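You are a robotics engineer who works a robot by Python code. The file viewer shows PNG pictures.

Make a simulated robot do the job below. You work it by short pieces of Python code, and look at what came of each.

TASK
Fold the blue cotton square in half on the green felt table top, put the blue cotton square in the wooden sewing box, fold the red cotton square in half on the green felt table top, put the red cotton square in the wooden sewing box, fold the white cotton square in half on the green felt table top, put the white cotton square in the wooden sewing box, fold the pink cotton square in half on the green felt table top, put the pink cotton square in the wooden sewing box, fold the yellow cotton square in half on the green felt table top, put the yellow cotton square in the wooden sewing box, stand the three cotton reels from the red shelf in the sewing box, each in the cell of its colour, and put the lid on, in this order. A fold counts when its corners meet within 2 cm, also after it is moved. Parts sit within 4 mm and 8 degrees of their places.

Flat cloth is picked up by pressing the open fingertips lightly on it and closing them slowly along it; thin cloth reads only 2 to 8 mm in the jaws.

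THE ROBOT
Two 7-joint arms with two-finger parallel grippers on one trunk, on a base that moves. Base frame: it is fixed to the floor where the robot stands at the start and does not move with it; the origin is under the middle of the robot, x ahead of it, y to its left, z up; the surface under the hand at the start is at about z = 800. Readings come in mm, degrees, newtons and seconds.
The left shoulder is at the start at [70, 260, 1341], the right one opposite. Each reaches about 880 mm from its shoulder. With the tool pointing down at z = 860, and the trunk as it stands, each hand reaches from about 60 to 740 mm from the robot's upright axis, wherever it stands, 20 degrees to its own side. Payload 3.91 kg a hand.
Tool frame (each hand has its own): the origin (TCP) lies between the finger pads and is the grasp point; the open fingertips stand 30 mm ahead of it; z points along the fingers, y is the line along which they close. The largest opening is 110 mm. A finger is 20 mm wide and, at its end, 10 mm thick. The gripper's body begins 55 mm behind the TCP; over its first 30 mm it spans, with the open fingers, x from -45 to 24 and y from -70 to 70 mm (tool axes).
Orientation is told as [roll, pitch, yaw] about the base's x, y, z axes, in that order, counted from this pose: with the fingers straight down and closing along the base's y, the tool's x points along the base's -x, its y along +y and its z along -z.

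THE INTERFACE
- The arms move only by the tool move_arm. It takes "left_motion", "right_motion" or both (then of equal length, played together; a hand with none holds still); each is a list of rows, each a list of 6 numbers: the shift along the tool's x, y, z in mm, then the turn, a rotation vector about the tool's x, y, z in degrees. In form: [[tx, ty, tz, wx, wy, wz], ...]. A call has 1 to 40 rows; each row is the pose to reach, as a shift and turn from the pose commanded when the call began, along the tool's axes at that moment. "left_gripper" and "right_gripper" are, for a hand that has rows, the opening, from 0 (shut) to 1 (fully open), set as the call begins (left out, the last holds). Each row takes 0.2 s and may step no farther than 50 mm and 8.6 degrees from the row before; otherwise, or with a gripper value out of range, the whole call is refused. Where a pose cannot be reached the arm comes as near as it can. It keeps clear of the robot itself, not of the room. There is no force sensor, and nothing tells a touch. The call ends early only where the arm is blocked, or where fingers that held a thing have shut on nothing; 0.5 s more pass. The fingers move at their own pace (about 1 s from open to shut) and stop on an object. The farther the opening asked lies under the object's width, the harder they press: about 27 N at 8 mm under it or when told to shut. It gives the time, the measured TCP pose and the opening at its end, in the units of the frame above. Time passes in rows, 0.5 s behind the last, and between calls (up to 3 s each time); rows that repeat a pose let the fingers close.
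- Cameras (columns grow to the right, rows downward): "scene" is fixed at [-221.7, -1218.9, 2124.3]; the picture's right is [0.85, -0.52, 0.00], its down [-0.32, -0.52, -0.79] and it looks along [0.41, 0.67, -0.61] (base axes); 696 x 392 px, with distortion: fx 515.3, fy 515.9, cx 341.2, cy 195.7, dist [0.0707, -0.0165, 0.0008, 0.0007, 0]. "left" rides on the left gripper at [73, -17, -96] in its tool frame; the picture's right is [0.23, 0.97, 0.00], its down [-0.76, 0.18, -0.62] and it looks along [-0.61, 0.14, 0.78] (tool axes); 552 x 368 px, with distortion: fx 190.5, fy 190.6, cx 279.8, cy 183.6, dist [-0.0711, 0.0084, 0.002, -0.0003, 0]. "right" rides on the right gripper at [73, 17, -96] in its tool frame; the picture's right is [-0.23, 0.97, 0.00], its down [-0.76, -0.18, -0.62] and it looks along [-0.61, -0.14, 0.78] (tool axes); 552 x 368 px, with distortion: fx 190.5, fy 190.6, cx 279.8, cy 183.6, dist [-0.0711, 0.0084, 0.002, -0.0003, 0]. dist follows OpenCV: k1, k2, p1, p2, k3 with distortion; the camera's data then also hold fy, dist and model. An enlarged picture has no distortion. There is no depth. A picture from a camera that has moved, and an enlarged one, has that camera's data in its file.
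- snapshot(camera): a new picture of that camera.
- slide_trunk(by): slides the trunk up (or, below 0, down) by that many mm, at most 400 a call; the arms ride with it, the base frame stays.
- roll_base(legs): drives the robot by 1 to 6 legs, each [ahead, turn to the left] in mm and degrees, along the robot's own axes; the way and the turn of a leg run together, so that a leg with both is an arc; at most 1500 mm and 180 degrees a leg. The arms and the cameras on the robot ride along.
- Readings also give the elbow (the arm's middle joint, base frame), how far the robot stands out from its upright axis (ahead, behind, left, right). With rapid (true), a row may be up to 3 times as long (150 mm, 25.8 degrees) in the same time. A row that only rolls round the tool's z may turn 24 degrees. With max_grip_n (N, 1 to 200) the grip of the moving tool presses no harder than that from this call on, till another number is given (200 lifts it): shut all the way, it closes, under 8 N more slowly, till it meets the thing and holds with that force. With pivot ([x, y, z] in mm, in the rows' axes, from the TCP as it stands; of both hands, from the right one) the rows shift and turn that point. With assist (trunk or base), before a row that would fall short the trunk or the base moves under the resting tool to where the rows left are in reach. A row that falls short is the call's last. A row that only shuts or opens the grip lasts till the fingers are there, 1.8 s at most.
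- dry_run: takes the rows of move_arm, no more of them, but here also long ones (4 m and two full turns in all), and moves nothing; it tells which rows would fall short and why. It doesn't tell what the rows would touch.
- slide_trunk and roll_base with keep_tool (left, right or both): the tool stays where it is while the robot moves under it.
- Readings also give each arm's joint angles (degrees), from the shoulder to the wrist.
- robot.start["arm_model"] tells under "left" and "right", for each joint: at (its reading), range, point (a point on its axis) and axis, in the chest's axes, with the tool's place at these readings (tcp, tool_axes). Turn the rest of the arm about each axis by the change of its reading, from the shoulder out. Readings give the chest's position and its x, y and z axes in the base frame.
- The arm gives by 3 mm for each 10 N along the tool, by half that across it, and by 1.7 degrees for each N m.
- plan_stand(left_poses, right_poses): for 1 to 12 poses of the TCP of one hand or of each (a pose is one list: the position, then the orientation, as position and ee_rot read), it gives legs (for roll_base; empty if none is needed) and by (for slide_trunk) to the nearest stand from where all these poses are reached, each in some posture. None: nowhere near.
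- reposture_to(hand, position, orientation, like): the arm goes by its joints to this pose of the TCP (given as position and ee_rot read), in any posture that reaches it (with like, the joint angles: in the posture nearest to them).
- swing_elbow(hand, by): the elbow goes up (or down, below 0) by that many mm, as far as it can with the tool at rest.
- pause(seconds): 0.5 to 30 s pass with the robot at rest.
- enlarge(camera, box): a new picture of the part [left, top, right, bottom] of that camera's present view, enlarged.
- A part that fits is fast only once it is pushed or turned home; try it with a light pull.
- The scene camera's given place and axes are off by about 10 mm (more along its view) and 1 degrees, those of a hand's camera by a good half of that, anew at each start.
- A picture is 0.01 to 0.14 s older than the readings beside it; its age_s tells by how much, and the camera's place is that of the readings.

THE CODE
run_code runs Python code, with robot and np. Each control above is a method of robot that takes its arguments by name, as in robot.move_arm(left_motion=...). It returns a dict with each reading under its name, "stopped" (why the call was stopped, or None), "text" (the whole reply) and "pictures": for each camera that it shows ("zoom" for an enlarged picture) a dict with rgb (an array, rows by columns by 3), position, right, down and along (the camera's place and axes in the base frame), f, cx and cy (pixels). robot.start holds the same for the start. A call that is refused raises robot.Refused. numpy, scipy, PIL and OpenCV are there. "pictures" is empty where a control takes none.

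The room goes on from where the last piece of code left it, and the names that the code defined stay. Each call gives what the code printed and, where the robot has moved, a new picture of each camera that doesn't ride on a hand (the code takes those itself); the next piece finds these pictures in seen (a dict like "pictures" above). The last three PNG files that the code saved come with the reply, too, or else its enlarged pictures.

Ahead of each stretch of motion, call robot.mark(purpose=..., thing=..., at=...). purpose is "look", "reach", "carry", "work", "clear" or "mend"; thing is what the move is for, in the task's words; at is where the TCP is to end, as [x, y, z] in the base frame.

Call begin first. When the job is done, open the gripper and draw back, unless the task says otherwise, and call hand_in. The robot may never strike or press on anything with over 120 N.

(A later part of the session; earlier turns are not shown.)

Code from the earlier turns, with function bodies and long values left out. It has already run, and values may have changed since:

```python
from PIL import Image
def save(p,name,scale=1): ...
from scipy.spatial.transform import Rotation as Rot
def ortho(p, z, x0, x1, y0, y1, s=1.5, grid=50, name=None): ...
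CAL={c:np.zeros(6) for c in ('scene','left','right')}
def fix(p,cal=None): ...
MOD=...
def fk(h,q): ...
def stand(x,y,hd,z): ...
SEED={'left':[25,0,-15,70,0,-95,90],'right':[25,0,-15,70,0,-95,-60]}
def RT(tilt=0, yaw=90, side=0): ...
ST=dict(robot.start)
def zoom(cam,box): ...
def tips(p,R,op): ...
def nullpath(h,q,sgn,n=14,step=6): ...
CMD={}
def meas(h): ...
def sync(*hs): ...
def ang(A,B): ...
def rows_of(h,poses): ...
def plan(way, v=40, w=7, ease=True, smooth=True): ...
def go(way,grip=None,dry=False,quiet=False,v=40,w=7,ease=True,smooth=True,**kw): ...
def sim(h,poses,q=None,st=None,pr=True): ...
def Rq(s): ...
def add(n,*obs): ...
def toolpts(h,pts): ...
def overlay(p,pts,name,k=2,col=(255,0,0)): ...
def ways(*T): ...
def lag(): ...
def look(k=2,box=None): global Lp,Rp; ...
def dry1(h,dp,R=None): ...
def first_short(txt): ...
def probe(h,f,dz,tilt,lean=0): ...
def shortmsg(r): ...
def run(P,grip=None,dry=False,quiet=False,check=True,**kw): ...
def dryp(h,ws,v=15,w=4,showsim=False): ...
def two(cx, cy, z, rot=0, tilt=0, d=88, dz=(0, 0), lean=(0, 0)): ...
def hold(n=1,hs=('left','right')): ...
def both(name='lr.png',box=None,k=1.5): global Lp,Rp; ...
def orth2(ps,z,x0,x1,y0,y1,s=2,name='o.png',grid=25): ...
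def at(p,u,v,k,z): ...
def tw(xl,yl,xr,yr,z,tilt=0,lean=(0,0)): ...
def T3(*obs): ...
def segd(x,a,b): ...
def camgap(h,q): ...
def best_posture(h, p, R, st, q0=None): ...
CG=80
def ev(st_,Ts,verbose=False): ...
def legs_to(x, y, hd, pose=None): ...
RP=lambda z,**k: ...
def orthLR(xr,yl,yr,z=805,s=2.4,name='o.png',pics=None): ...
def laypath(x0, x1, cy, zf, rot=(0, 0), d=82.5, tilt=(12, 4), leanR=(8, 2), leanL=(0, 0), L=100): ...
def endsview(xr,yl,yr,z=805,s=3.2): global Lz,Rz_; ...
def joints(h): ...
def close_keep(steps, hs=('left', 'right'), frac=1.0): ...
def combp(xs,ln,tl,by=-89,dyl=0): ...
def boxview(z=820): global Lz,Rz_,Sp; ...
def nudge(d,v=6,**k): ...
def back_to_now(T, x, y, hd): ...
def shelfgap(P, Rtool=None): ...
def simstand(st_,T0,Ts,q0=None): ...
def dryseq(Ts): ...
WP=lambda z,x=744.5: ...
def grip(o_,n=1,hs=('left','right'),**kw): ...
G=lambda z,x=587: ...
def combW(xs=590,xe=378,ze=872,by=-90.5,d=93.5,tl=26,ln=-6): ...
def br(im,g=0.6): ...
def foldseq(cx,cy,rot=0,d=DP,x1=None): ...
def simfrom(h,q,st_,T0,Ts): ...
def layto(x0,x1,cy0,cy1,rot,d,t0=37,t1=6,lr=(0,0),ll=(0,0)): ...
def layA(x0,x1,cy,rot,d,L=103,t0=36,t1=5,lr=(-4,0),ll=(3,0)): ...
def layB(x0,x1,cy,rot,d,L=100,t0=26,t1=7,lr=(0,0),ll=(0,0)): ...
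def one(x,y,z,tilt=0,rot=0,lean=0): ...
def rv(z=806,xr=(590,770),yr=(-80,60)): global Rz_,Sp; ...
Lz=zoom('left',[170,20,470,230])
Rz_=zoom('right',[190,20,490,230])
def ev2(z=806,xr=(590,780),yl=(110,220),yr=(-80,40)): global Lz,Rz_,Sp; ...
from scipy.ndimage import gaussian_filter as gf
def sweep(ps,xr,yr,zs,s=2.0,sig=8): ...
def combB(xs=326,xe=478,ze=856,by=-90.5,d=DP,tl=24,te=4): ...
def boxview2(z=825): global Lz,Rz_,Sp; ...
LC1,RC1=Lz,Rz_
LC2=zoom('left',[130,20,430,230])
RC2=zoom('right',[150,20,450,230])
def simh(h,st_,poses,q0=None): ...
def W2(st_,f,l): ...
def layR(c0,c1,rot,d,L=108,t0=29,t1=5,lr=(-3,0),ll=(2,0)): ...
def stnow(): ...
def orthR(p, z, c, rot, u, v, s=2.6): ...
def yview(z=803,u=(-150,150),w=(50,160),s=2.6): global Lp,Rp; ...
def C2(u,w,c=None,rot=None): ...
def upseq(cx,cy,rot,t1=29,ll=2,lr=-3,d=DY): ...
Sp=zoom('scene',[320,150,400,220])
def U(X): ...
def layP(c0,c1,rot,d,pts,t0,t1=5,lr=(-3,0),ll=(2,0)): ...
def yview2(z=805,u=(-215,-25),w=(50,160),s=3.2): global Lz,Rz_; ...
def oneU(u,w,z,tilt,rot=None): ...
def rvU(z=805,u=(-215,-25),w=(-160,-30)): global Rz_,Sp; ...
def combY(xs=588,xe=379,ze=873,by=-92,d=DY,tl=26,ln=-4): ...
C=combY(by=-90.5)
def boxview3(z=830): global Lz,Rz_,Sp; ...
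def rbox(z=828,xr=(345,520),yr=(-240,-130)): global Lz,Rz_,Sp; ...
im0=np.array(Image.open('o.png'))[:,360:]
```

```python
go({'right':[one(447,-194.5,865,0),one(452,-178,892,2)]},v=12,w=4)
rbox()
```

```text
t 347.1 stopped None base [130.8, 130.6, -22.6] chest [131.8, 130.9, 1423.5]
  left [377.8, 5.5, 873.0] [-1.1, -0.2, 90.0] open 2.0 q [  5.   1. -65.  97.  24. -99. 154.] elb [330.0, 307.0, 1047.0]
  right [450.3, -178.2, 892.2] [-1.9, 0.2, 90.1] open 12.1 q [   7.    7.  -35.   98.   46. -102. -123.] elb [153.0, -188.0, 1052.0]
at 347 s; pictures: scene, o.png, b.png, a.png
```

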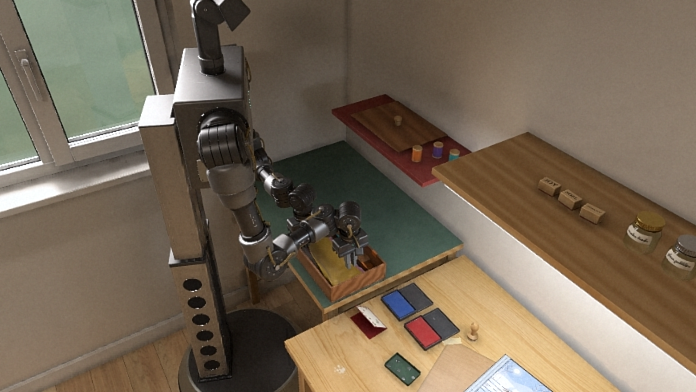

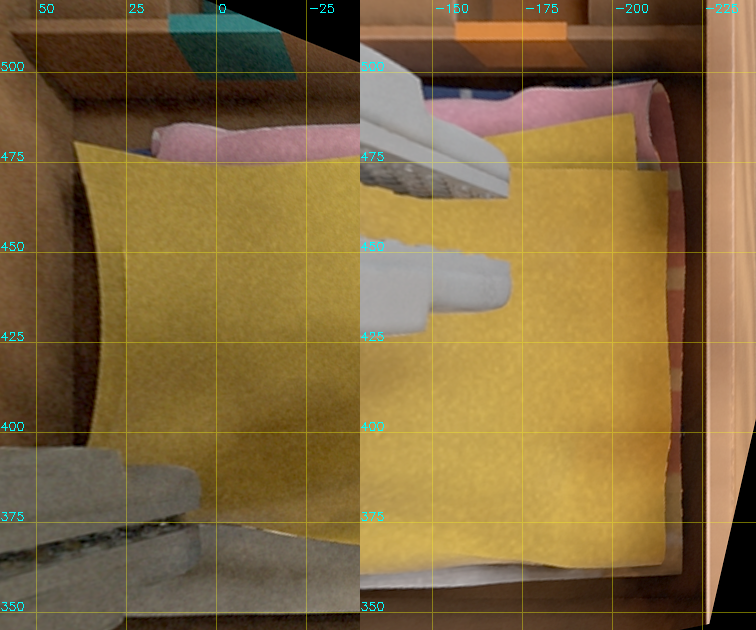

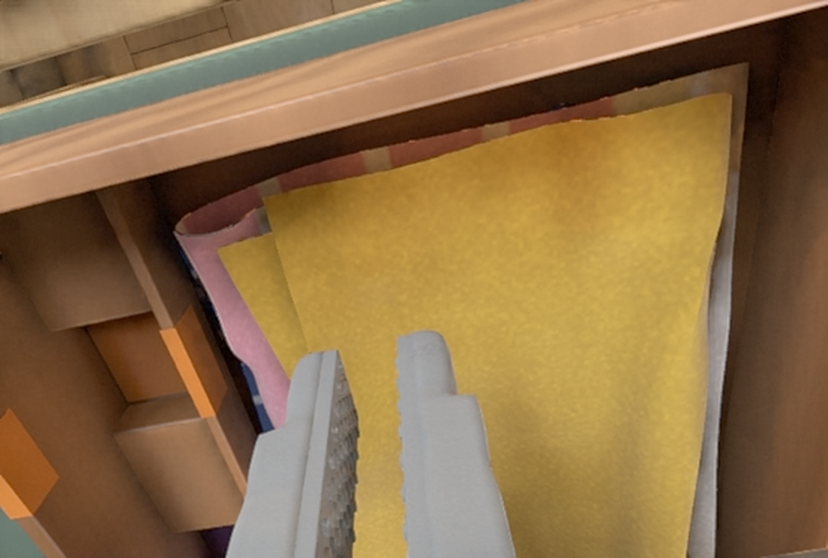

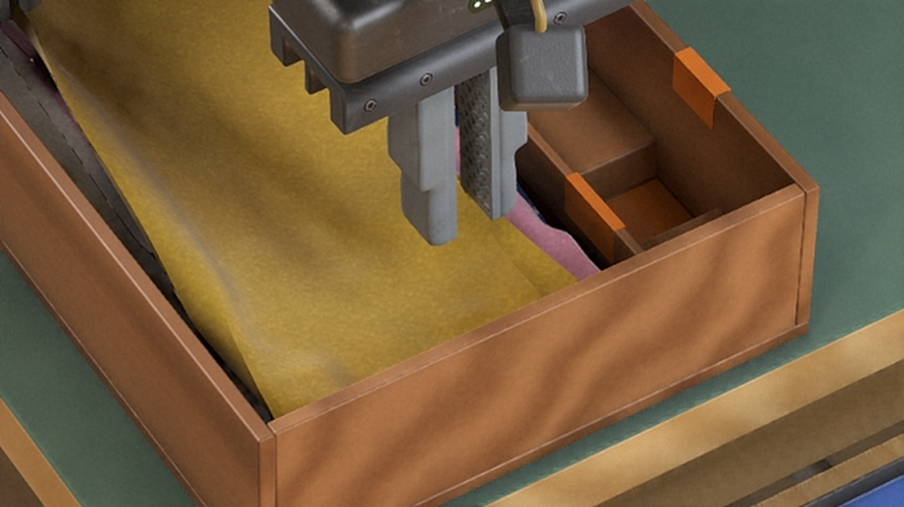

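```python
go({'right':[one(444,-190,868,0),one(441,-195,846.5,0)]},v=11,w=4,quiet=True);print(lag())
go({'right':[one(450,-187,846.5,0)]},v=5,w=4,quiet=True);print(lag())
go({'right':[one(450,-187,866,0),one(452,-178,892,2)]},v=12,w=4,quiet=True)
rbox()
```

```text
{'left': [-0.7, 0.0, 0.0, 2.0], 'right': [-0.6, -0.5, -0.2, 12.1]}
{'left': [-0.7, 0.0, 0.0, 2.0], 'right': [-0.8, -0.1, 0.1, 12.1]}
at 352 s; pictures: scene, o.png, b.png, a.png
```

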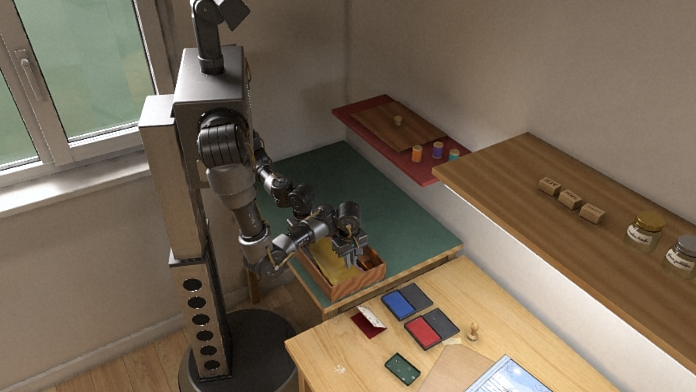

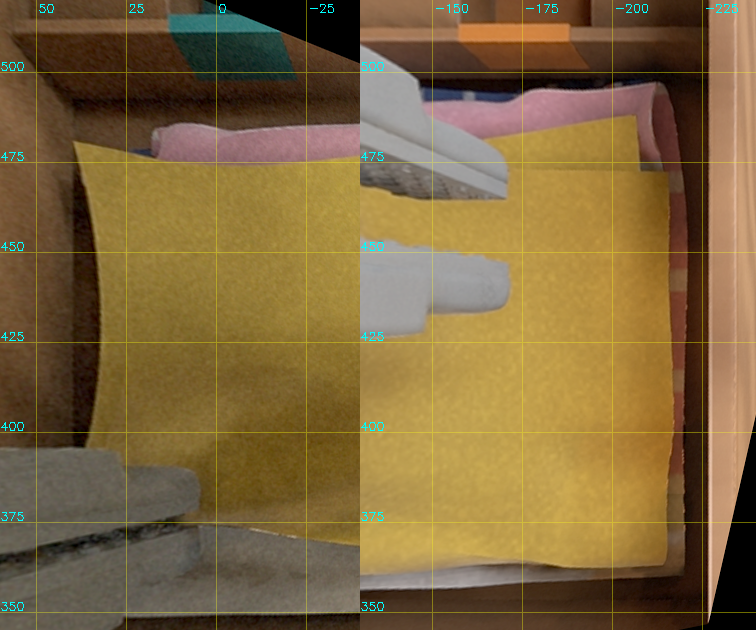

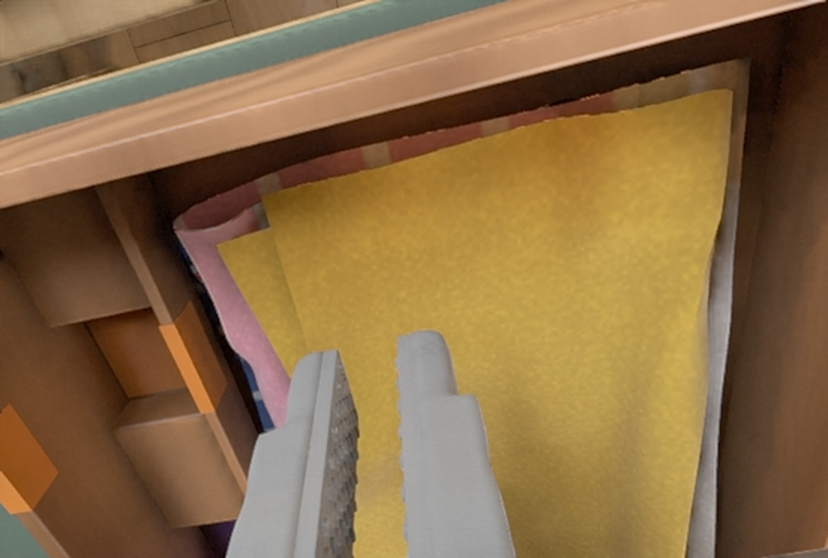

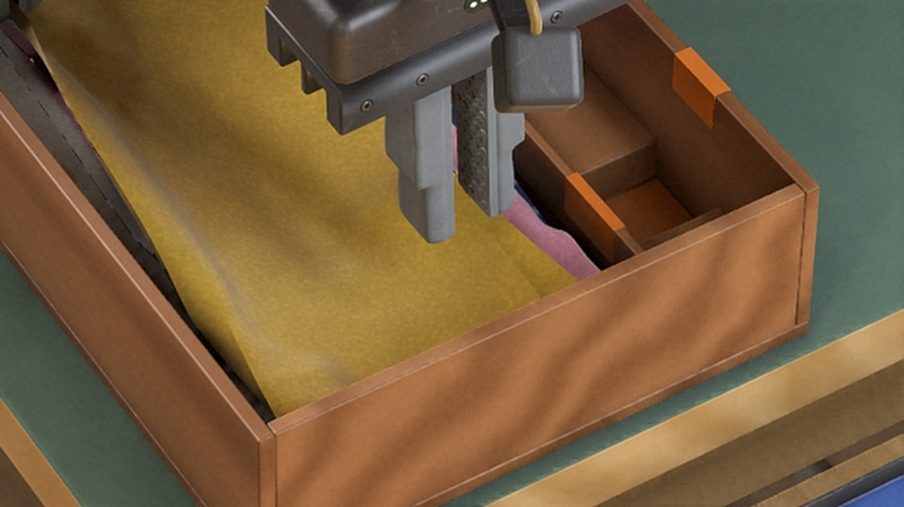

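```python
go({'right':[one(468,-192,868,-2),one(469,-193,840,-3)]},grip={'right':30},v=10,w=4,quiet=True);print(lag())
rbox();im0=np.array(Image.open('o.png'))[:,360:]
try: close_keep((26,22,18),hs=('right',),frac=1.05)
except RuntimeError as e: print(e)
print(lag());rbox();Image.fromarray(np.hstack([im0,np.array(Image.open('o.png'))[:,360:]])).save('o.png')
```

```text
{'left': [-0.7, 0.2, 0.1, 2.0], 'right': [-0.1, -0.3, 1.6, 30.0]}
{'left': [-0.9, 0.1, 0.0, 2.0], 'right': [-0.6, -0.1, 2.0, 17.9]}
at 356 s; pictures: scene, b.png, a.png, o.png
```

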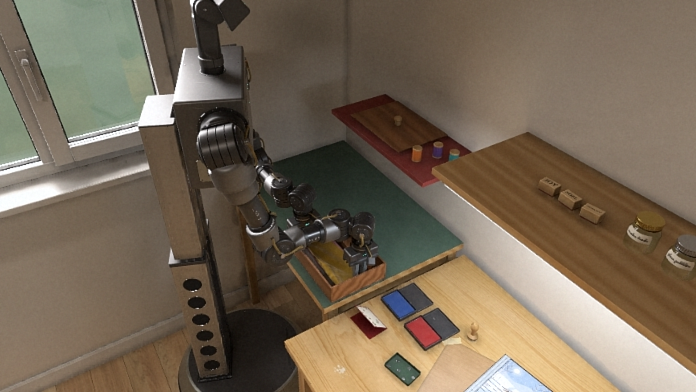

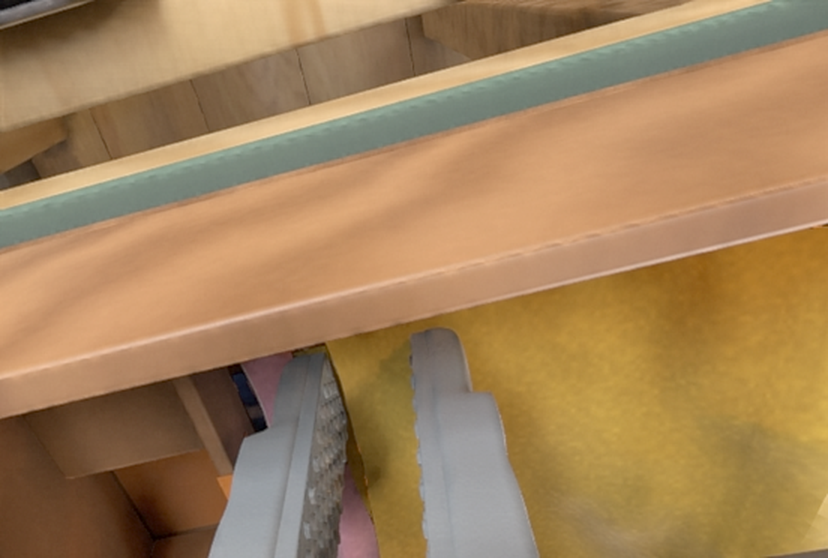

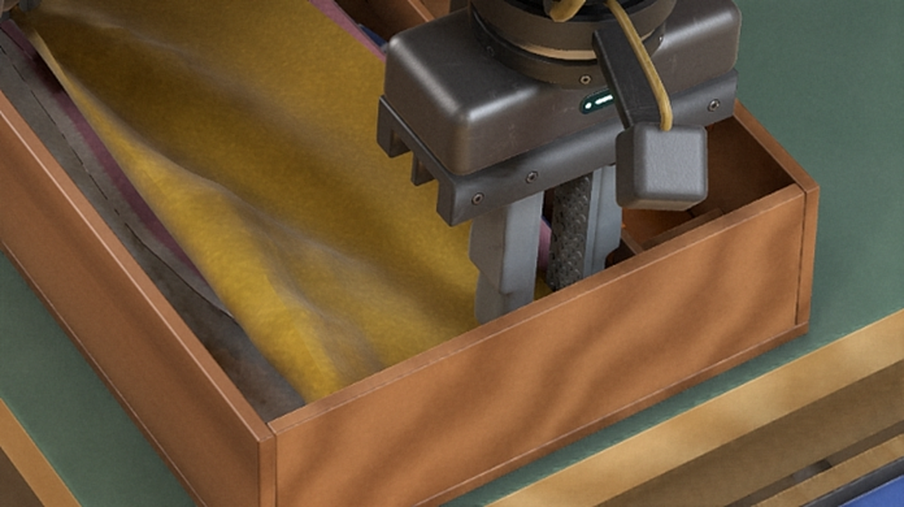

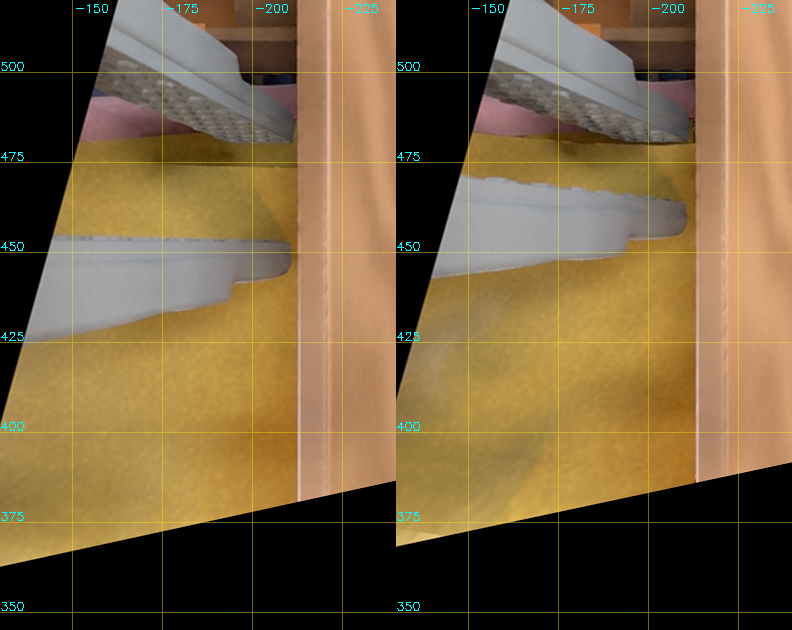

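```python
robot.mark(purpose='clear',thing='yellow cotton square',at=[400,5,945])
go({'right':[one(475,-193,862,-2),one(470,-186,890,1)]},v=12,w=4,quiet=True)
grip(22,2,hs=('left',))
go({'left':[one(378,5,900,1),one(402,5,945,8)],'right':[one(466,-184,915,4),one(455,-184,945,8)]},v=20,w=4)
Lz=zoom('left',[130,30,400,210]);Rz_=zoom('right',[170,40,410,200])
Image.fromarray(np.hstack([br(Lz['rgb'],.75),br(Rz_['rgb'],.75)])).resize((1656,558),Image.LANCZOS).save('b.png')
orthLR((335,525),(-70,65),(-245,-110),820,3.2,pics=[(Lz,Rz_)]);Sp=zoom('scene',[280,205,400,305]);save(Sp,'a.png',1.5)
```

```text
t 359.9 stopped None base [130.8, 130.6, -22.6] chest [131.8, 131.1, 1424.0]
  left [396.5, 4.8, 945.2] [-8.1, 0.1, 90.1] open 22.2 q [  15.    4.  -75.  109.   22. -111.  166.] elb [395.0, 302.0, 1060.0]
  right [450.1, -184.0, 945.0] [-8.1, -0.1, 90.0] open 17.6 q [   8.   12.  -39.  110.   48. -106. -120.] elb [144.0, -220.0, 1057.0]
at 360 s; pictures: scene, b.png, o.png, a.png
```

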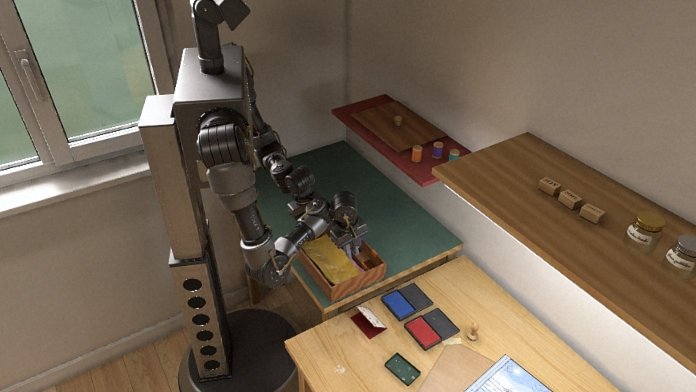

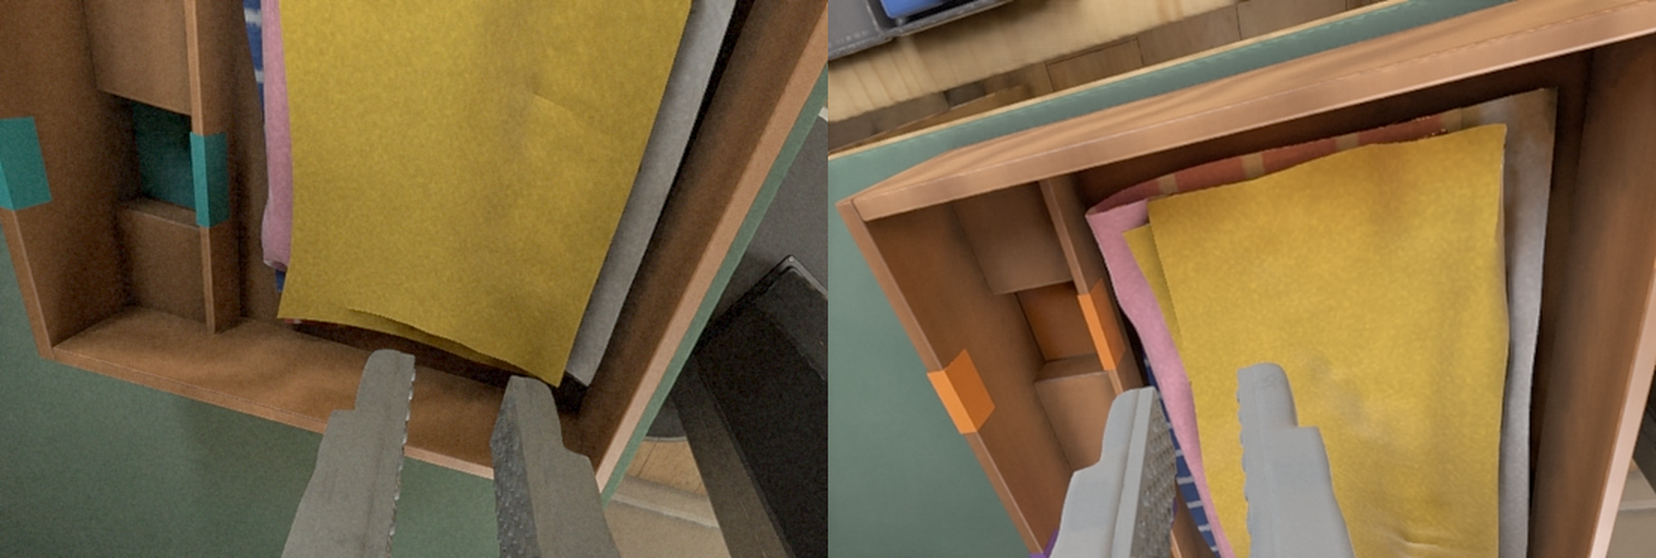

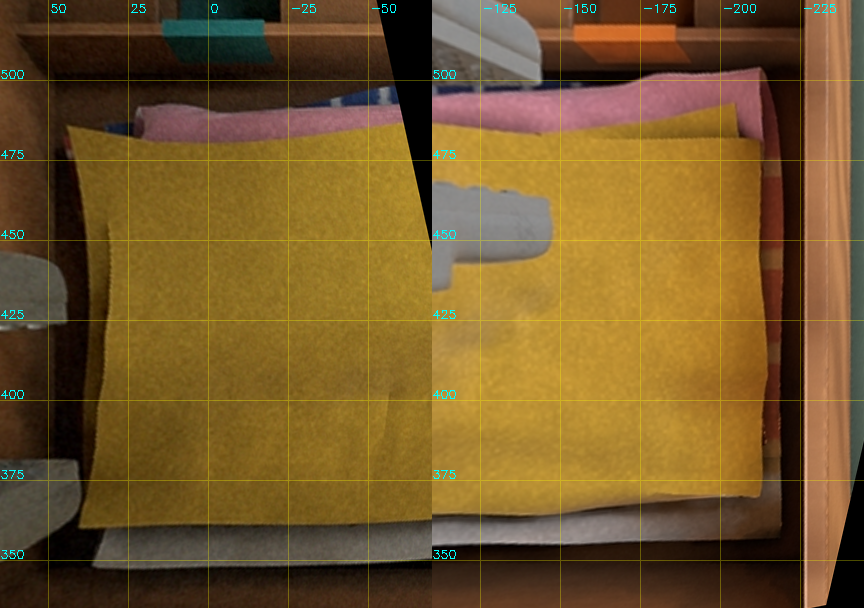

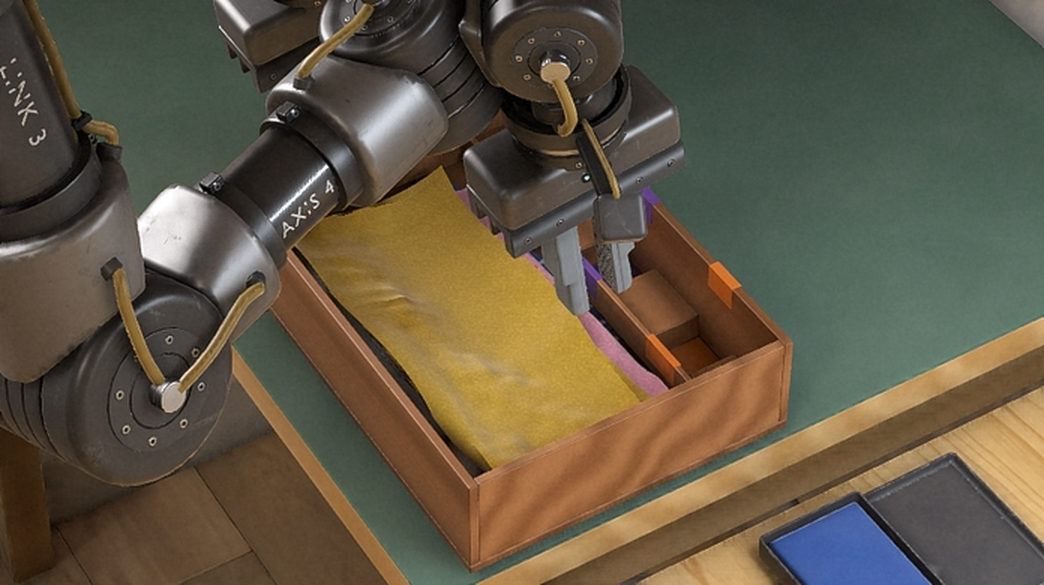

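```python
a=zoom('left',[210,105,280,150]);b=zoom('right',[310,55,390,105])
def enh(im):
    x=im.astype('f4');m=gf(x,(12,12,0));return np.clip(br(m.astype(np.uint8),.6)+(gf(x,(1.2,1.2,0))-m)*5,0,255).astype(np.uint8)
Image.fromarray(np.hstack([np.array(Image.fromarray(enh(a['rgb'])).resize((828,540))),np.array(Image.fromarray(br(b['rgb'],.55)).resize((828,540)))])).save('b.png')
Image.fromarray(np.hstack([enh(ortho(fix(a),822,440,500,5,55,9,0)),br(ortho(fix(b),828,355,415,-230,-180,9,10),.55)])).save('o.png')
```

```text
at 360 s; pictures: b.png, o.png
```

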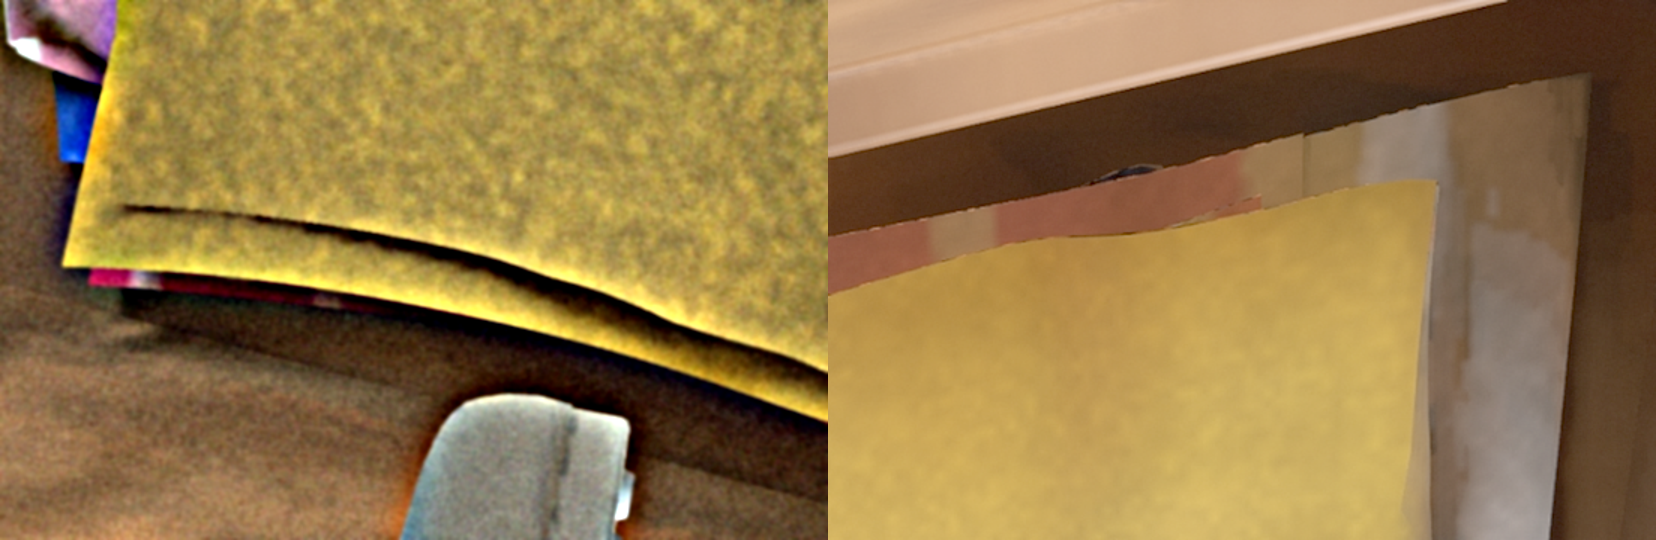

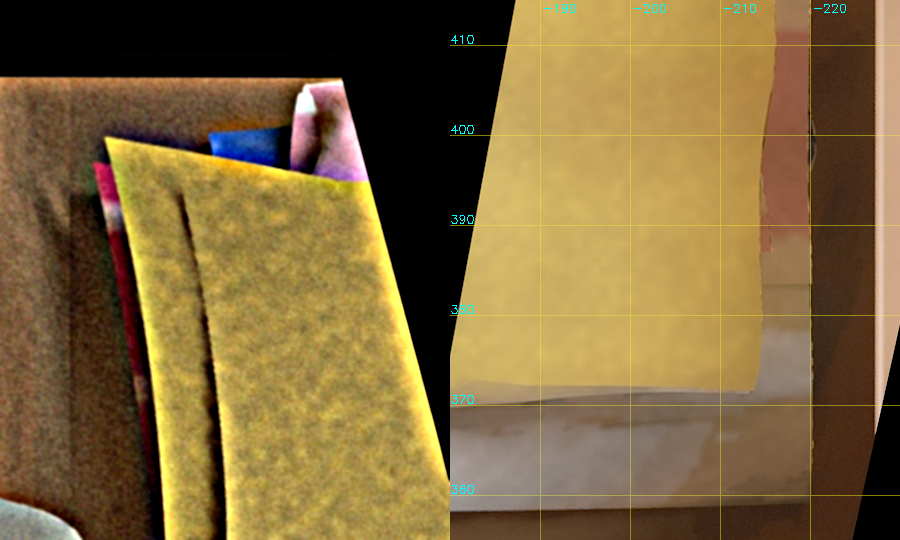

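```python
print(MOD['right']['rng'].tolist(),MOD['left']['rng'].tolist(),SEED,CAL,CG)
SR=zoom('scene',[400,130,472,178]);save(SR,'a.png',1.5)
SL=zoom('scene',[345,92,455,162]);save(SL,'b.png',1.5);print(SR['rgb'].shape,SL['rgb'].shape)
```

```text
[[-66.0, 170.0], [-10.5, 147.0], [-147.0, 147.0], [2.0, 144.0], [-84.0, 84.0], [-115.0, 115.0], [-172.0, 172.0]] [[-66.0, 170.0], [-10.5, 147.0], [-147.0, 147.0], [2.0, 144.0], [-84.0, 84.0], [-115.0, 115.0], [-172.0, 172.0]] {'left': [25, 0, -15, 70, 0, -95, 90], 'right': [25, 0, -15, 70, 0, -95, -60]} {'scene': array([-2.9,  4.2, 14.5, -0. , -0. , -0.1]), 'left': array([ 1.7,  1.2, 11.3, -0.3,  0.1,  0.3]), 'right': array([ 1.7,  0.2,  0.7, -0.1, -0.1, -0.3])} 80
(390, 696, 3) (390, 696, 3)
at 360 s; pictures: a.png, b.png
```

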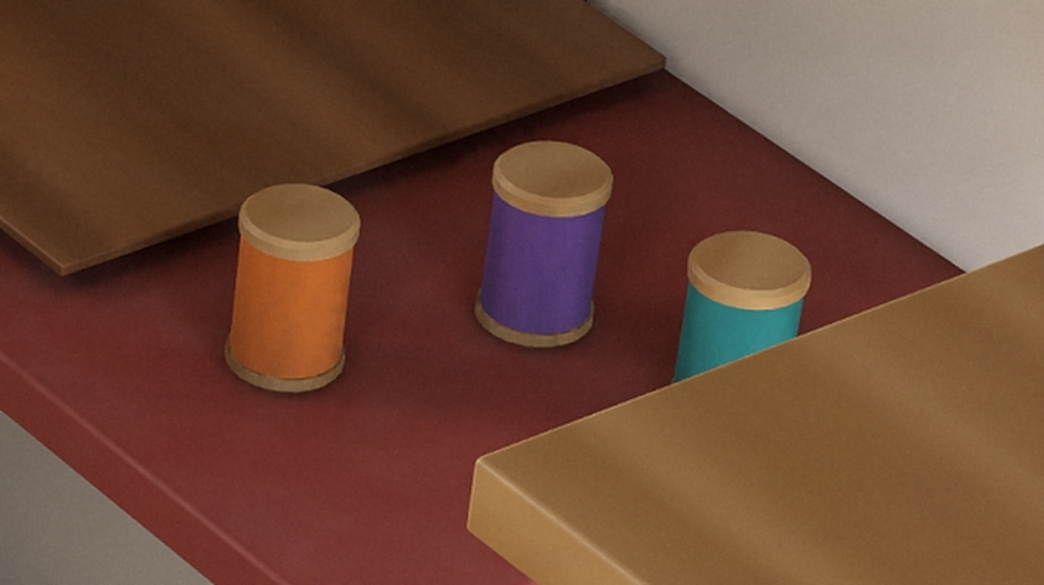

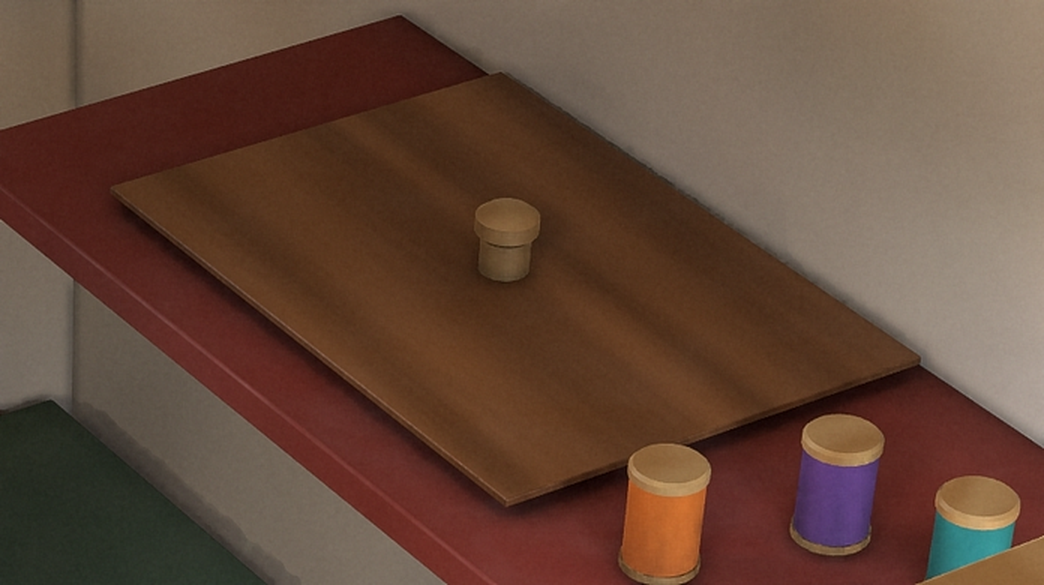

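```python
for n,(u,v,w) in dict(orange=(299,211,123),purple=(552,168,121),teal=(749,260,123.5)).items():
    X=at(SR,u,v,1.5,1208);p=fix(SR);dist=(X-p['position'])@np.array(p['along']);print(n,X.round(1),'dia',round(w/1.5/p['f']*dist,1))
print('orange bottom',at(SR,285,358,1.5,1160).round(1),'purple bottom',at(SR,534,314,1.5,1160).round(1))
for z in (1170,1175):
    print('lid',z,[at(SL,u,v,1.5,z).round(0).tolist() for u,v in ((110,187),(502,72),(921,360),(507,500))])
X=at(SL,507,214,1.5,1205);p=fix(SL);dist=(X-p['position'])@np.array(p['along']);print('knob',X,'cap dia',66/1.5/p['f']*dist,'stem',50/1.5/p['f']*dist, 'base',at(SL,503,268,1.5,1172))
ims=[ortho(fix(p),829,500,565,-30,25,7,5) for p in (LC1,LC2,Lz)]+[ortho(fix(p),829,500,565,-200,-145,7,5) for p in (RC1,RC2,Rz_)]
Image.fromarray(np.vstack([np.hstack([br(i,.6) for i in ims[:3]]),np.hstack([br(i,.6) for i in ims[3:]])])).save('o.png')
print([p['position'].round(0) for p in (LC1,LC2,Lz,RC1,RC2,Rz_)])
```

```text
orange [ 737.8 -125.9 1208. ] dia 32.9
purple [ 809.5 -144.4 1208. ] dia 32.7
teal [ 824.2 -206.9 1208. ] dia 32.6
orange bottom [ 739.1 -125.1 1160. ] purple bottom [ 810.9 -143.6 1160. ]
lid 1170 [[707.0, 231.0, 1170.0], [922.0, 229.0, 1170.0], [918.0, -72.0, 1170.0], [705.0, -69.0, 1170.0]]
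lid 1175 [[702.0, 224.0, 1175.0], [916.0, 221.0, 1175.0], [912.0, -78.0, 1175.0], [700.0, -75.0, 1175.0]]
knob [ 804.3   69.5 1205. ] cap dia 28.16486569406461 stem 21.337019465200463 base [ 811.7   78.6 1172. ]
[array([486., -70., 953.]), array([ 466.,  -70., 1042.]), array([ 400.,  -69., 1043.]), array([ 453., -257.,  950.]), array([ 433., -257., 1036.]), array([ 420., -257., 1038.])]
at 360 s; pictures: o.png
```

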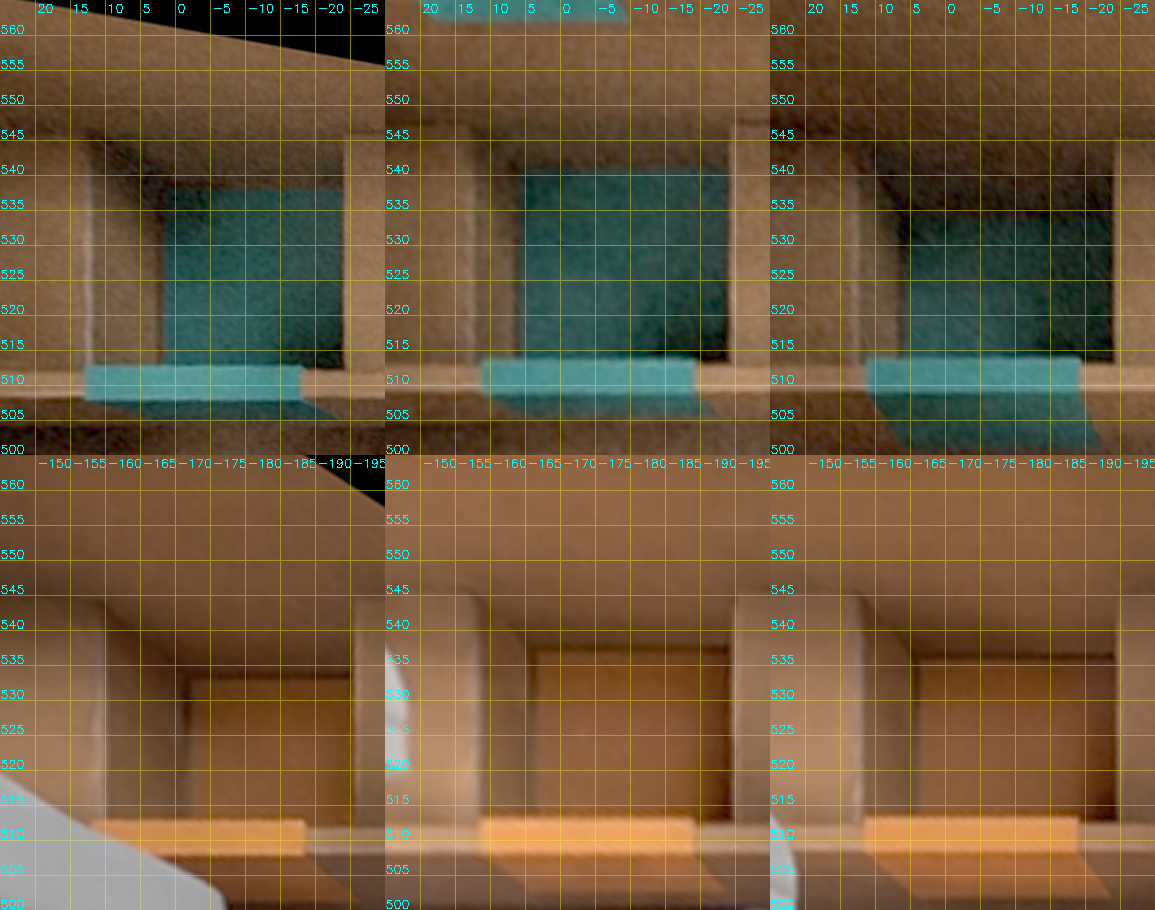

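```python
REEL=dict(orange=np.array([738.3,-125.6]),purple=np.array([810,-144]),teal=np.array([824.7,-206.5]))
CELL=dict(orange=np.array([529.5,-175.1]),purple=np.array([529.6,-89.6]),teal=np.array([529.8,-4.1]))
def gp(xy,ztop,t,yaw,az=0,dep=11,s=18):
    R=Rot.from_euler('z',az,degrees=True).as_matrix()@RT(t,yaw);return (np.array([xy[0],xy[1],ztop-dep])-s*R[:,2],R)
def marg(h,q):
    rg=MOD[h]['rng'];return min(np.minimum(q-rg[:,0],rg[:,1]-q).min(),(camgap(h,q)[0]-80)/1.5)
def bestq(h,pose,st,seeds):
    out=[]
    for s_ in seeds:
        q,m=best_posture(h,pose[0],pose[1],st,s_)
        out.append((m,q))
    return max(out,key=lambda x:x[0])
for st_ in [(131,131,-22.6,1424),(131,131,0,1424),(170,120,-5,1424),(190,80,5,1424)]:
  st=stand(*st_)
  for yaw,seed in ((0,[[30,10,-20,80,10,-80,10]]),(180,[[30,10,-20,80,0,-80,-160],[30,10,-20,80,0,-80,160]])):
    for t in (20,30):
        Ps=[gp(REEL[n],1208,t,yaw) for n in REEL]+[gp(CELL[n],855.5,t,yaw) for n in CELL]+[gp((812,79),1198,t,yaw),gp((447,-89),900,t,yaw)]
        r=[bestq('right',p,st,seed) for p in Ps]
        print(st_,yaw,t,[int(m) for m,q in r],'j7',[int(q[6]) for m,q in r],'j5',[int(q[4]) for m,q in r])
```

```text
(131, 131, -22.6, 1424) 0 20 [-8, -4, 0, 29, 25, 16, -25, 20] j7 [1, 54, 45, 67, 84, 94, 42, 22] j5 [0, -59, -52, -47, -46, -45, -23, -6]
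(131, 131, -22.6, 1424) 0 30 [-3, -2, 4, 40, 32, 22, -18, 31] j7 [-12, 56, 53, 77, 81, 75, 76, 105] j5 [21, -61, -60, -22, -18, -10, -51, -24]
(131, 131, -22.6, 1424) 180 20 [-1, -4, 0, 34, 26, 16, -25, 20] j7 [141, -126, -134, -93, -84, -80, -137, -147] j5 [59, -58, -53, -48, -48, -47, -23, -17]
(131, 131, -22.6, 1424) 180 30 [0, -2, 4, 40, 31, 22, -18, 31] j7 [142, -125, -125, -96, -99, -99, -103, -64] j5 [60, -60, -60, -21, -18, -13, -51, -27]
(131, 131, 0, 1424) 0 20 [-25, -12, -11, 38, 39, 34, -1, 21] j7 [1, 18, 18, 70, 90, 106, 21, 88] j5 [-2, -35, -44, -45, -42, -47, 2, -59]
(131, 131, 0, 1424) 0 30 [-16, -4, -3, 36, 36, 40, 2, 21] j7 [3, 21, 16, 40, 35, 72, 16, 7] j5 [-9, -43, -45, -12, 13, 13, 15, 59]
(131, 131, 0, 1424) 180 20 [-10, -1, 1, 39, 39, 34, 1, 21] j7 [181, 170, 166, -96, -80, -72, 165, -96] j5 [-2, 14, 8, -43, -44, -48, 54, -54]
(131, 131, 0, 1424) 180 30 [-3, 5, 8, 36, 36, 40, 4, 8] j7 [175, 165, 160, -132, -130, -102, 167, 161] j5 [16, 23, 16, -10, 11, 10, 60, 25]
(170, 120, -5, 1424) 0 20 [-26, -15, -14, 36, 37, 31, -4, 20] j7 [0, 17, 12, 72, 97, 112, 16, 100] j5 [6, -32, -35, -42, -41, -49, 13, -61]
(170, 120, -5, 1424) 0 30 [-17, -6, -6, 34, 35, 36, 0, 20] j7 [3, 16, 10, 35, 30, 83, 18, -10] j5 [0, -32, -34, -5, 23, 11, 18, 58]
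(170, 120, -5, 1424) 180 20 [-12, -3, 0, 36, 37, 31, -1, 20] j7 [182, -175, 171, -107, -76, -66, 167, -83] j5 [0, -8, 2, -42, -43, -50, 57, -57]
(170, 120, -5, 1424) 180 30 [-4, 3, 5, 34, 35, 36, 0, 13] j7 [-174, 167, 161, -95, -134, -101, -167, 158] j5 [-6, 26, 18, 6, 21, 15, 27, 35]
(190, 80, 5, 1424) 0 20 [-23, -24, -26, 28, 31, 32, -4, 16] j7 [0, 2, -2, 87, 131, 122, 29, 122] j5 [54, 5, -3, -20, -44, -50, 3, -55]
(190, 80, 5, 1424) 0 30 [-17, -15, -16, 29, 32, 30, 1, 17] j7 [6, 7, -1, 54, 8, 137, 36, 152] j5 [43, -8, -11, 35, 51, -29, 0, -31]
(190, 80, 5, 1424) 180 20 [-20, -11, -10, 28, 31, 31, -4, 16] j7 [187, 183, 175, -92, -55, -134, -148, -57] j5 [0, 0, 0, -20, -41, 39, -1, -55]
(190, 80, 5, 1424) 180 30 [-12, -3, -2, 29, 24, 29, 1, 14] j7 [-170, -174, 173, -117, -114, -78, -141, 157] j5 [3, 0, 2, 39, 57, 16, -3, 58]
at 360 s; pictures: none, as the robot has not moved
```

```python
def boxgap(P,lo,hi):
    g=1e9;lo=np.array(lo);hi=np.array(hi)
    for a,b,r in ((P[2],P[3],62),(P[3],P[4],55),(P[4],P[5],50),(P[5],P[6],48)):
        for s in np.linspace(0,1,6):
            x=a+(b-a)*s;g=min(g,np.linalg.norm(np.maximum(np.maximum(lo-x,x-hi),0))-r)
    return g
def simpath(h,q,st_,poses,v=30,w=6,verbose=False):
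    st=stand(*st_);old=CMD[h];res=[];q=np.array(q,float)
    t,R,_,_=fk(h,q);cur=(st[0]+st[1]@t,st[1]@R)
    for p in poses:
        CMD[h]=cur;P=plan({h:[p]},v=v,w=w,ease=False,smooth=False)[h];o_=sim(h,P,q=q,st=st,pr=False);q=o_[-1][0];cur=p
        m=min(marg(h,x[0]) if x[2] else -50 for x in o_);g=min(shelfgap(x[1]) for x in o_);g2=min(boxgap(x[1],(565,-1500,1305),(930,-375,1340)) for x in o_)
        res.append((m,g,g2,q))
        if verbose: print('  ',p[0].round(0),q.round(0),'m',int(m),'shelf',int(g),'wood',int(g2),'elb',o_[-1][1][3].round(0))
    CMD[h]=old;return res
def up_(p,dx=0,dy=0,dz=0): return (p[0]+[dx,dy,dz],p[1])
def trip(n,t,yaw,az,azc=0):
    G=gp(REEL[n],1208,t,yaw,az,7,22);Cc=gp(CELL[n],855.5,t,yaw,azc,7,22)
    return [gp((600,REEL[n][1]),1240,t,yaw,az*.7,7,22),up_(G,-25,0,35),G,up_(G,0,0,25),gp((615,(REEL[n][1]*2+CELL[n][1])/3),1240,t,yaw,az*.7,7,22),up_(Cc,10,0,150),Cc,up_(Cc,-10,0,80)]
q0=ST['right_joint angles'];out=[]
for st_ in [(131,131,-22.6,1424),(131,131,-10,1424),(131,131,0,1424),(160,120,-22,1424)]:
    for yaw in (180,0):
        for t in (38,45):
            for az in (-20,0,20):
                first=[(np.array([*W2(st_,400,-230),1050.]),Rot.from_euler('z',st_[2],degrees=True).as_matrix()@RT(t*.7,(yaw+112)/2))]
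                r=simpath('right',q0,st_,first+trip('orange',t,yaw,az)+trip('purple',t,yaw,az)+trip('teal',t,yaw,az),v=60,w=10)
                out.append((min(x[0] for x in r),min(x[1] for x in r),min(x[2] for x in r),st_,yaw,t,az))
for x in sorted(out,key=lambda x:-x[0])[:16]: print([round(v) for v in x[:3]],x[3:])
```

```text
code6:27: RuntimeWarning: divide by zero encountered in scalar divide
  dq*=min(1,0.5/np.abs(dq).max())
[-50, 113, 119] ((131, 131, -22.6, 1424), 180, 38, -20)
[-50, 96, 100] ((131, 131, -22.6, 1424), 180, 38, 0)
[-50, 91, 55] ((131, 131, -22.6, 1424), 180, 38, 20)
[-50, 104, 126] ((131, 131, -22.6, 1424), 180, 45, -20)
[-50, 89, 58] ((131, 131, -22.6, 1424), 180, 45, 0)
[-50, 104, 54] ((131, 131, -22.6, 1424), 180, 45, 20)
[-50, 101, 119] ((131, 131, -22.6, 1424), 0, 38, -20)
[-50, 122, 92] ((131, 131, -22.6, 1424), 0, 38, 0)
[-50, 91, 55] ((131, 131, -22.6, 1424), 0, 38, 20)
[-50, 104, 126] ((131, 131, -22.6, 1424), 0, 45, -20)
[-50, 117, 116] ((131, 131, -22.6, 1424), 0, 45, 0)
[-50, 104, 55] ((131, 131, -22.6, 1424), 0, 45, 20)
[-50, 101, 56] ((131, 131, -10, 1424), 180, 38, -20)
[-50, 117, 51] ((131, 131, -10, 1424), 180, 38, 0)
[-50, 117, 36] ((131, 131, -10, 1424), 180, 38, 20)
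[-50, 92, 45] ((131, 131, -10, 1424), 180, 45, -20)
at 360 s; pictures: none, as the robot has not moved
```

```python
for st_,yaw,t,az in [((131,131,-22.6,1424),180,42,0),((131,131,-10,1424),180,42,0),((131,131,-22.6,1424),0,42,0)]:
    print(st_,yaw,t,az)
    first=[(np.array([*W2(st_,400,-230),1050.]),Rot.from_euler('z',st_[2],degrees=True).as_matrix()@RT(t*.7,(yaw+112)/2))]
    r=simpath('right',q0,st_,first+trip('orange',t,yaw,az)+trip('teal',t,yaw,az),v=60,w=10,verbose=True)
```

```text
(131, 131, -22.6, 1424) 180 42 0
   [ 412. -235. 1050.] [   9.   35.  -49.  137.   34.  -99. -123.] m 6 shelf 215 wood 242 elb [  87. -347. 1108.]
   [ 585. -126. 1249.] [  28.   -8.  -26.  127.   -3. -113. -170.] m -50 shelf 205 wood 207 elb [ 307. -149. 1109.]
   [ 699. -126. 1252.] [  40.   -8.  -29.  105.    4. -102. -170.] m -50 shelf 151 wood 204 elb [ 362. -170. 1156.]
   [ 724. -126. 1217.] [  38.   -8.  -29.   99.    2.  -94. -170.] m -50 shelf 109 wood 200 elb [ 355. -168. 1149.]
   [ 724. -126. 1242.] [  41.   -8.  -30.  100.    4.  -97. -170.] m -50 shelf 132 wood 200 elb [ 366. -172. 1160.]
   [ 600. -142. 1249.] [  30.   -8.  -24.  125.   -4. -113. -170.] m -50 shelf 151 wood 202 elb [ 317. -154. 1116.]
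   [ 525. -175. 1015.] [  -3.   -8.    0.  119.  -34.  -75. -170.] m -50 shelf 165 wood 205 elb [ 129.  -90. 1049.]
   [ 515. -175.  865.] [  -4.   10.  -23.   95.   -7.  -46. -169.] m 2 shelf 207 wood 279 elb [  80. -185. 1048.]
   [ 505. -175.  945.] [  -5.   10.  -19.  111.  -15.  -60. -163.] m 5 shelf 230 wood 300 elb [  71. -189. 1049.]
   [ 585. -206. 1249.] [  27.   -8.    3.  116.  -82.  -85. -118.] m -50 shelf 136 wood 126 elb [ 301. -163. 1106.]
   [ 785. -206. 1252.] [  60.   -7.   -4.   68.  -74.  -80. -118.] m -50 shelf 110 wood 46 elb [ 427. -223. 1261.]
   [ 810. -206. 1217.] [  60.   -3.  -17.   63.  -57.  -69. -125.] m 7 shelf 109 wood 54 elb [ 420. -243. 1259.]
   [ 810. -206. 1242.] [  62.   -4.  -13.   62.  -61.  -72. -123.] m 6 shelf 134 wood 57 elb [ 428. -239. 1273.]
   [ 600. -139. 1249.] [  29.   -8.   -9.  115.  -82.  -87. -107.] m -50 shelf 107 wood 62 elb [ 310. -159. 1112.]
   [ 525.   -4. 1015.] [ 38.  15. -82. 115. -20. -85. -94.] m -50 shelf 167 wood 228 elb [ 282. -288. 1131.]
   [515.  -4. 865.] [  55.    4. -130.   91.    2.  -67.  -68.] m 14 shelf 207 wood 186 elb [ 369. -255. 1189.]
   [505.  -4. 945.] [  54.   11. -115.  107.  -10.  -77.  -72.] m 18 shelf 229 wood 184 elb [ 352. -294. 1194.]
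(131, 131, -10, 1424) 180 42 0
   [ 485. -165. 1050.] [   9.   35.  -49.  137.   34.  -99. -123.] m 6 shelf 154 wood 247 elb [ 192. -345. 1108.]
   [ 585. -126. 1249.] [  78.   35. -106.  142.   82. -113. -162.] m -50 shelf 192 wood 67 elb [ 436. -380. 1346.]
   [ 699. -126. 1252.] [  73.   26.  -94.  123.   82. -113. -170.] m -50 shelf 159 wood 49 elb [ 462. -332. 1317.]
   [ 724. -126. 1217.] [  70.   23.  -95.  118.   82. -112. -170.] m -50 shelf 130 wood 53 elb [ 466. -316. 1301.]
   [ 724. -126. 1242.] [  72.   24.  -94.  119.   82. -113. -170.] m -50 shelf 146 wood 49 elb [ 469. -319. 1314.]
   [ 600. -142. 1249.] [  71.   36.  -96.  139.   82. -113. -170.] m -50 shelf 161 wood 52 elb [ 421. -386. 1318.]
   [ 525. -175. 1015.] [ 49.  53. -98. 128.  -3. -68. -90.] m -50 shelf 171 wood 99 elb [ 290. -450. 1256.]
   [ 515. -175.  865.] [  34.   43. -102.  102.   28.  -50. -112.] m 23 shelf 207 wood 233 elb [ 269. -399. 1174.]
   [ 505. -175.  945.] [  37.   50. -101.  119.   28.  -60. -117.] m 25 shelf 230 wood 255 elb [ 263. -429. 1207.]
   [ 585. -206. 1249.] [104.  47. -98. 139. -77. -34. -10.] m 4 shelf 175 wood 108 elb [ 379. -437. 1487.]
   [ 785. -206. 1252.] [ 96.  34. -94.  91. -59. -25. -49.] m 11 shelf 144 wood 84 elb [ 445. -379. 1459.]
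   [ 810. -206. 1217.] [ 93.  32. -95.  84. -54. -25. -54.] m 30 shelf 109 wood 59 elb [ 458. -366. 1437.]
   [ 810. -206. 1242.] [ 95.  32. -94.  84. -56. -23. -53.] m 27 shelf 134 wood 76 elb [ 457. -365. 1451.]
   [ 600. -139. 1249.] [ 106.   32. -102.  137.  -82.  -35.    6.] m 2 shelf 136 wood 86 elb [ 446. -364. 1512.]
   [ 525.   -4. 1015.] [  83.   -8. -135.  120.  -82.  -63.   43.] m -50 shelf 167 wood 129 elb [ 528. -124. 1355.]
   [515.  -4. 865.] [  65.   -8. -145.   96.  -53.  -71.   14.] m -50 shelf 144 wood 195 elb [ 489. -122. 1245.]
   [505.  -4. 945.] [  48.   14. -100.  111.  -82.  -87.   -5.] m 2 shelf 144 wood 177 elb [ 417. -244. 1171.]
(131, 131, -22.6, 1424) 0 42 0
   [ 412. -235. 1050.] [ 12.  37. -54. 137.  38. -99. -32.] m 3 shelf 216 wood 240 elb [  94. -359. 1117.]
   [ 585. -126. 1249.] [  28.   -8.  -25.  127.    3. -113.    2.] m -50 shelf 205 wood 159 elb [ 308. -150. 1110.]
   [ 699. -126. 1252.] [  43.   -8.  -33.  103.   31. -104.  -14.] m -7 shelf 155 wood 201 elb [ 374. -174. 1169.]
   [ 724. -126. 1217.] [  50.   -8.  -45.   89.   82. -101.  -52.] m -50 shelf 118 wood 199 elb [ 399. -178. 1201.]
   [ 724. -126. 1242.] [  53.   -8.  -47.   89.   81. -105.  -49.] m 0 shelf 139 wood 196 elb [ 410. -188. 1218.]
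   [ 600. -142. 1249.] [  30.   -8.  -22.  124.    6. -113.   -2.] m -50 shelf 154 wood 161 elb [ 318. -156. 1117.]
   [ 525. -175. 1015.] [ -2.  -8.   1. 119. -37. -75.  12.] m -6 shelf 167 wood 188 elb [ 131.  -91. 1049.]
   [ 515. -175.  865.] [ -5.   7. -20.  95.  -8. -46.   7.] m 15 shelf 207 wood 279 elb [  80. -170. 1046.]
   [ 505. -175.  945.] [ -6.   8. -16. 111. -16. -60.  14.] m 18 shelf 229 wood 300 elb [  71. -171. 1047.]
   [ 585. -206. 1249.] [ 27.  -8.   3. 116. -82. -85.  62.] m -50 shelf 136 wood 126 elb [ 301. -163. 1106.]
   [ 785. -206. 1252.] [ 60.  -7.  -4.  68. -74. -80.  62.] m -50 shelf 110 wood 46 elb [ 427. -224. 1261.]
   [ 810. -206. 1217.] [ 60.  -3. -17.  63. -57. -69.  55.] m 7 shelf 109 wood 54 elb [ 420. -243. 1259.]
   [ 810. -206. 1242.] [ 62.  -4. -13.  62. -61. -72.  57.] m 6 shelf 134 wood 57 elb [ 428. -238. 1273.]
   [ 600. -139. 1249.] [ 29.  -8.  -9. 115. -82. -87.  73.] m -50 shelf 107 wood 62 elb [ 310. -159. 1112.]
   [ 525.   -4. 1015.] [ 38.  15. -84. 115. -14. -85.  81.] m -4 shelf 167 wood 224 elb [ 282. -290. 1132.]
   [515.  -4. 865.] [  53.    6. -127.   91.    6.  -67.  106.] m 16 shelf 207 wood 196 elb [ 359. -260. 1180.]
   [505.  -4. 945.] [  53.   12. -114.  108.   -5.  -77.  102.] m 19 shelf 229 wood 193 elb [ 346. -296. 1188.]
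at 360 s; pictures: none, as the robot has not moved
```

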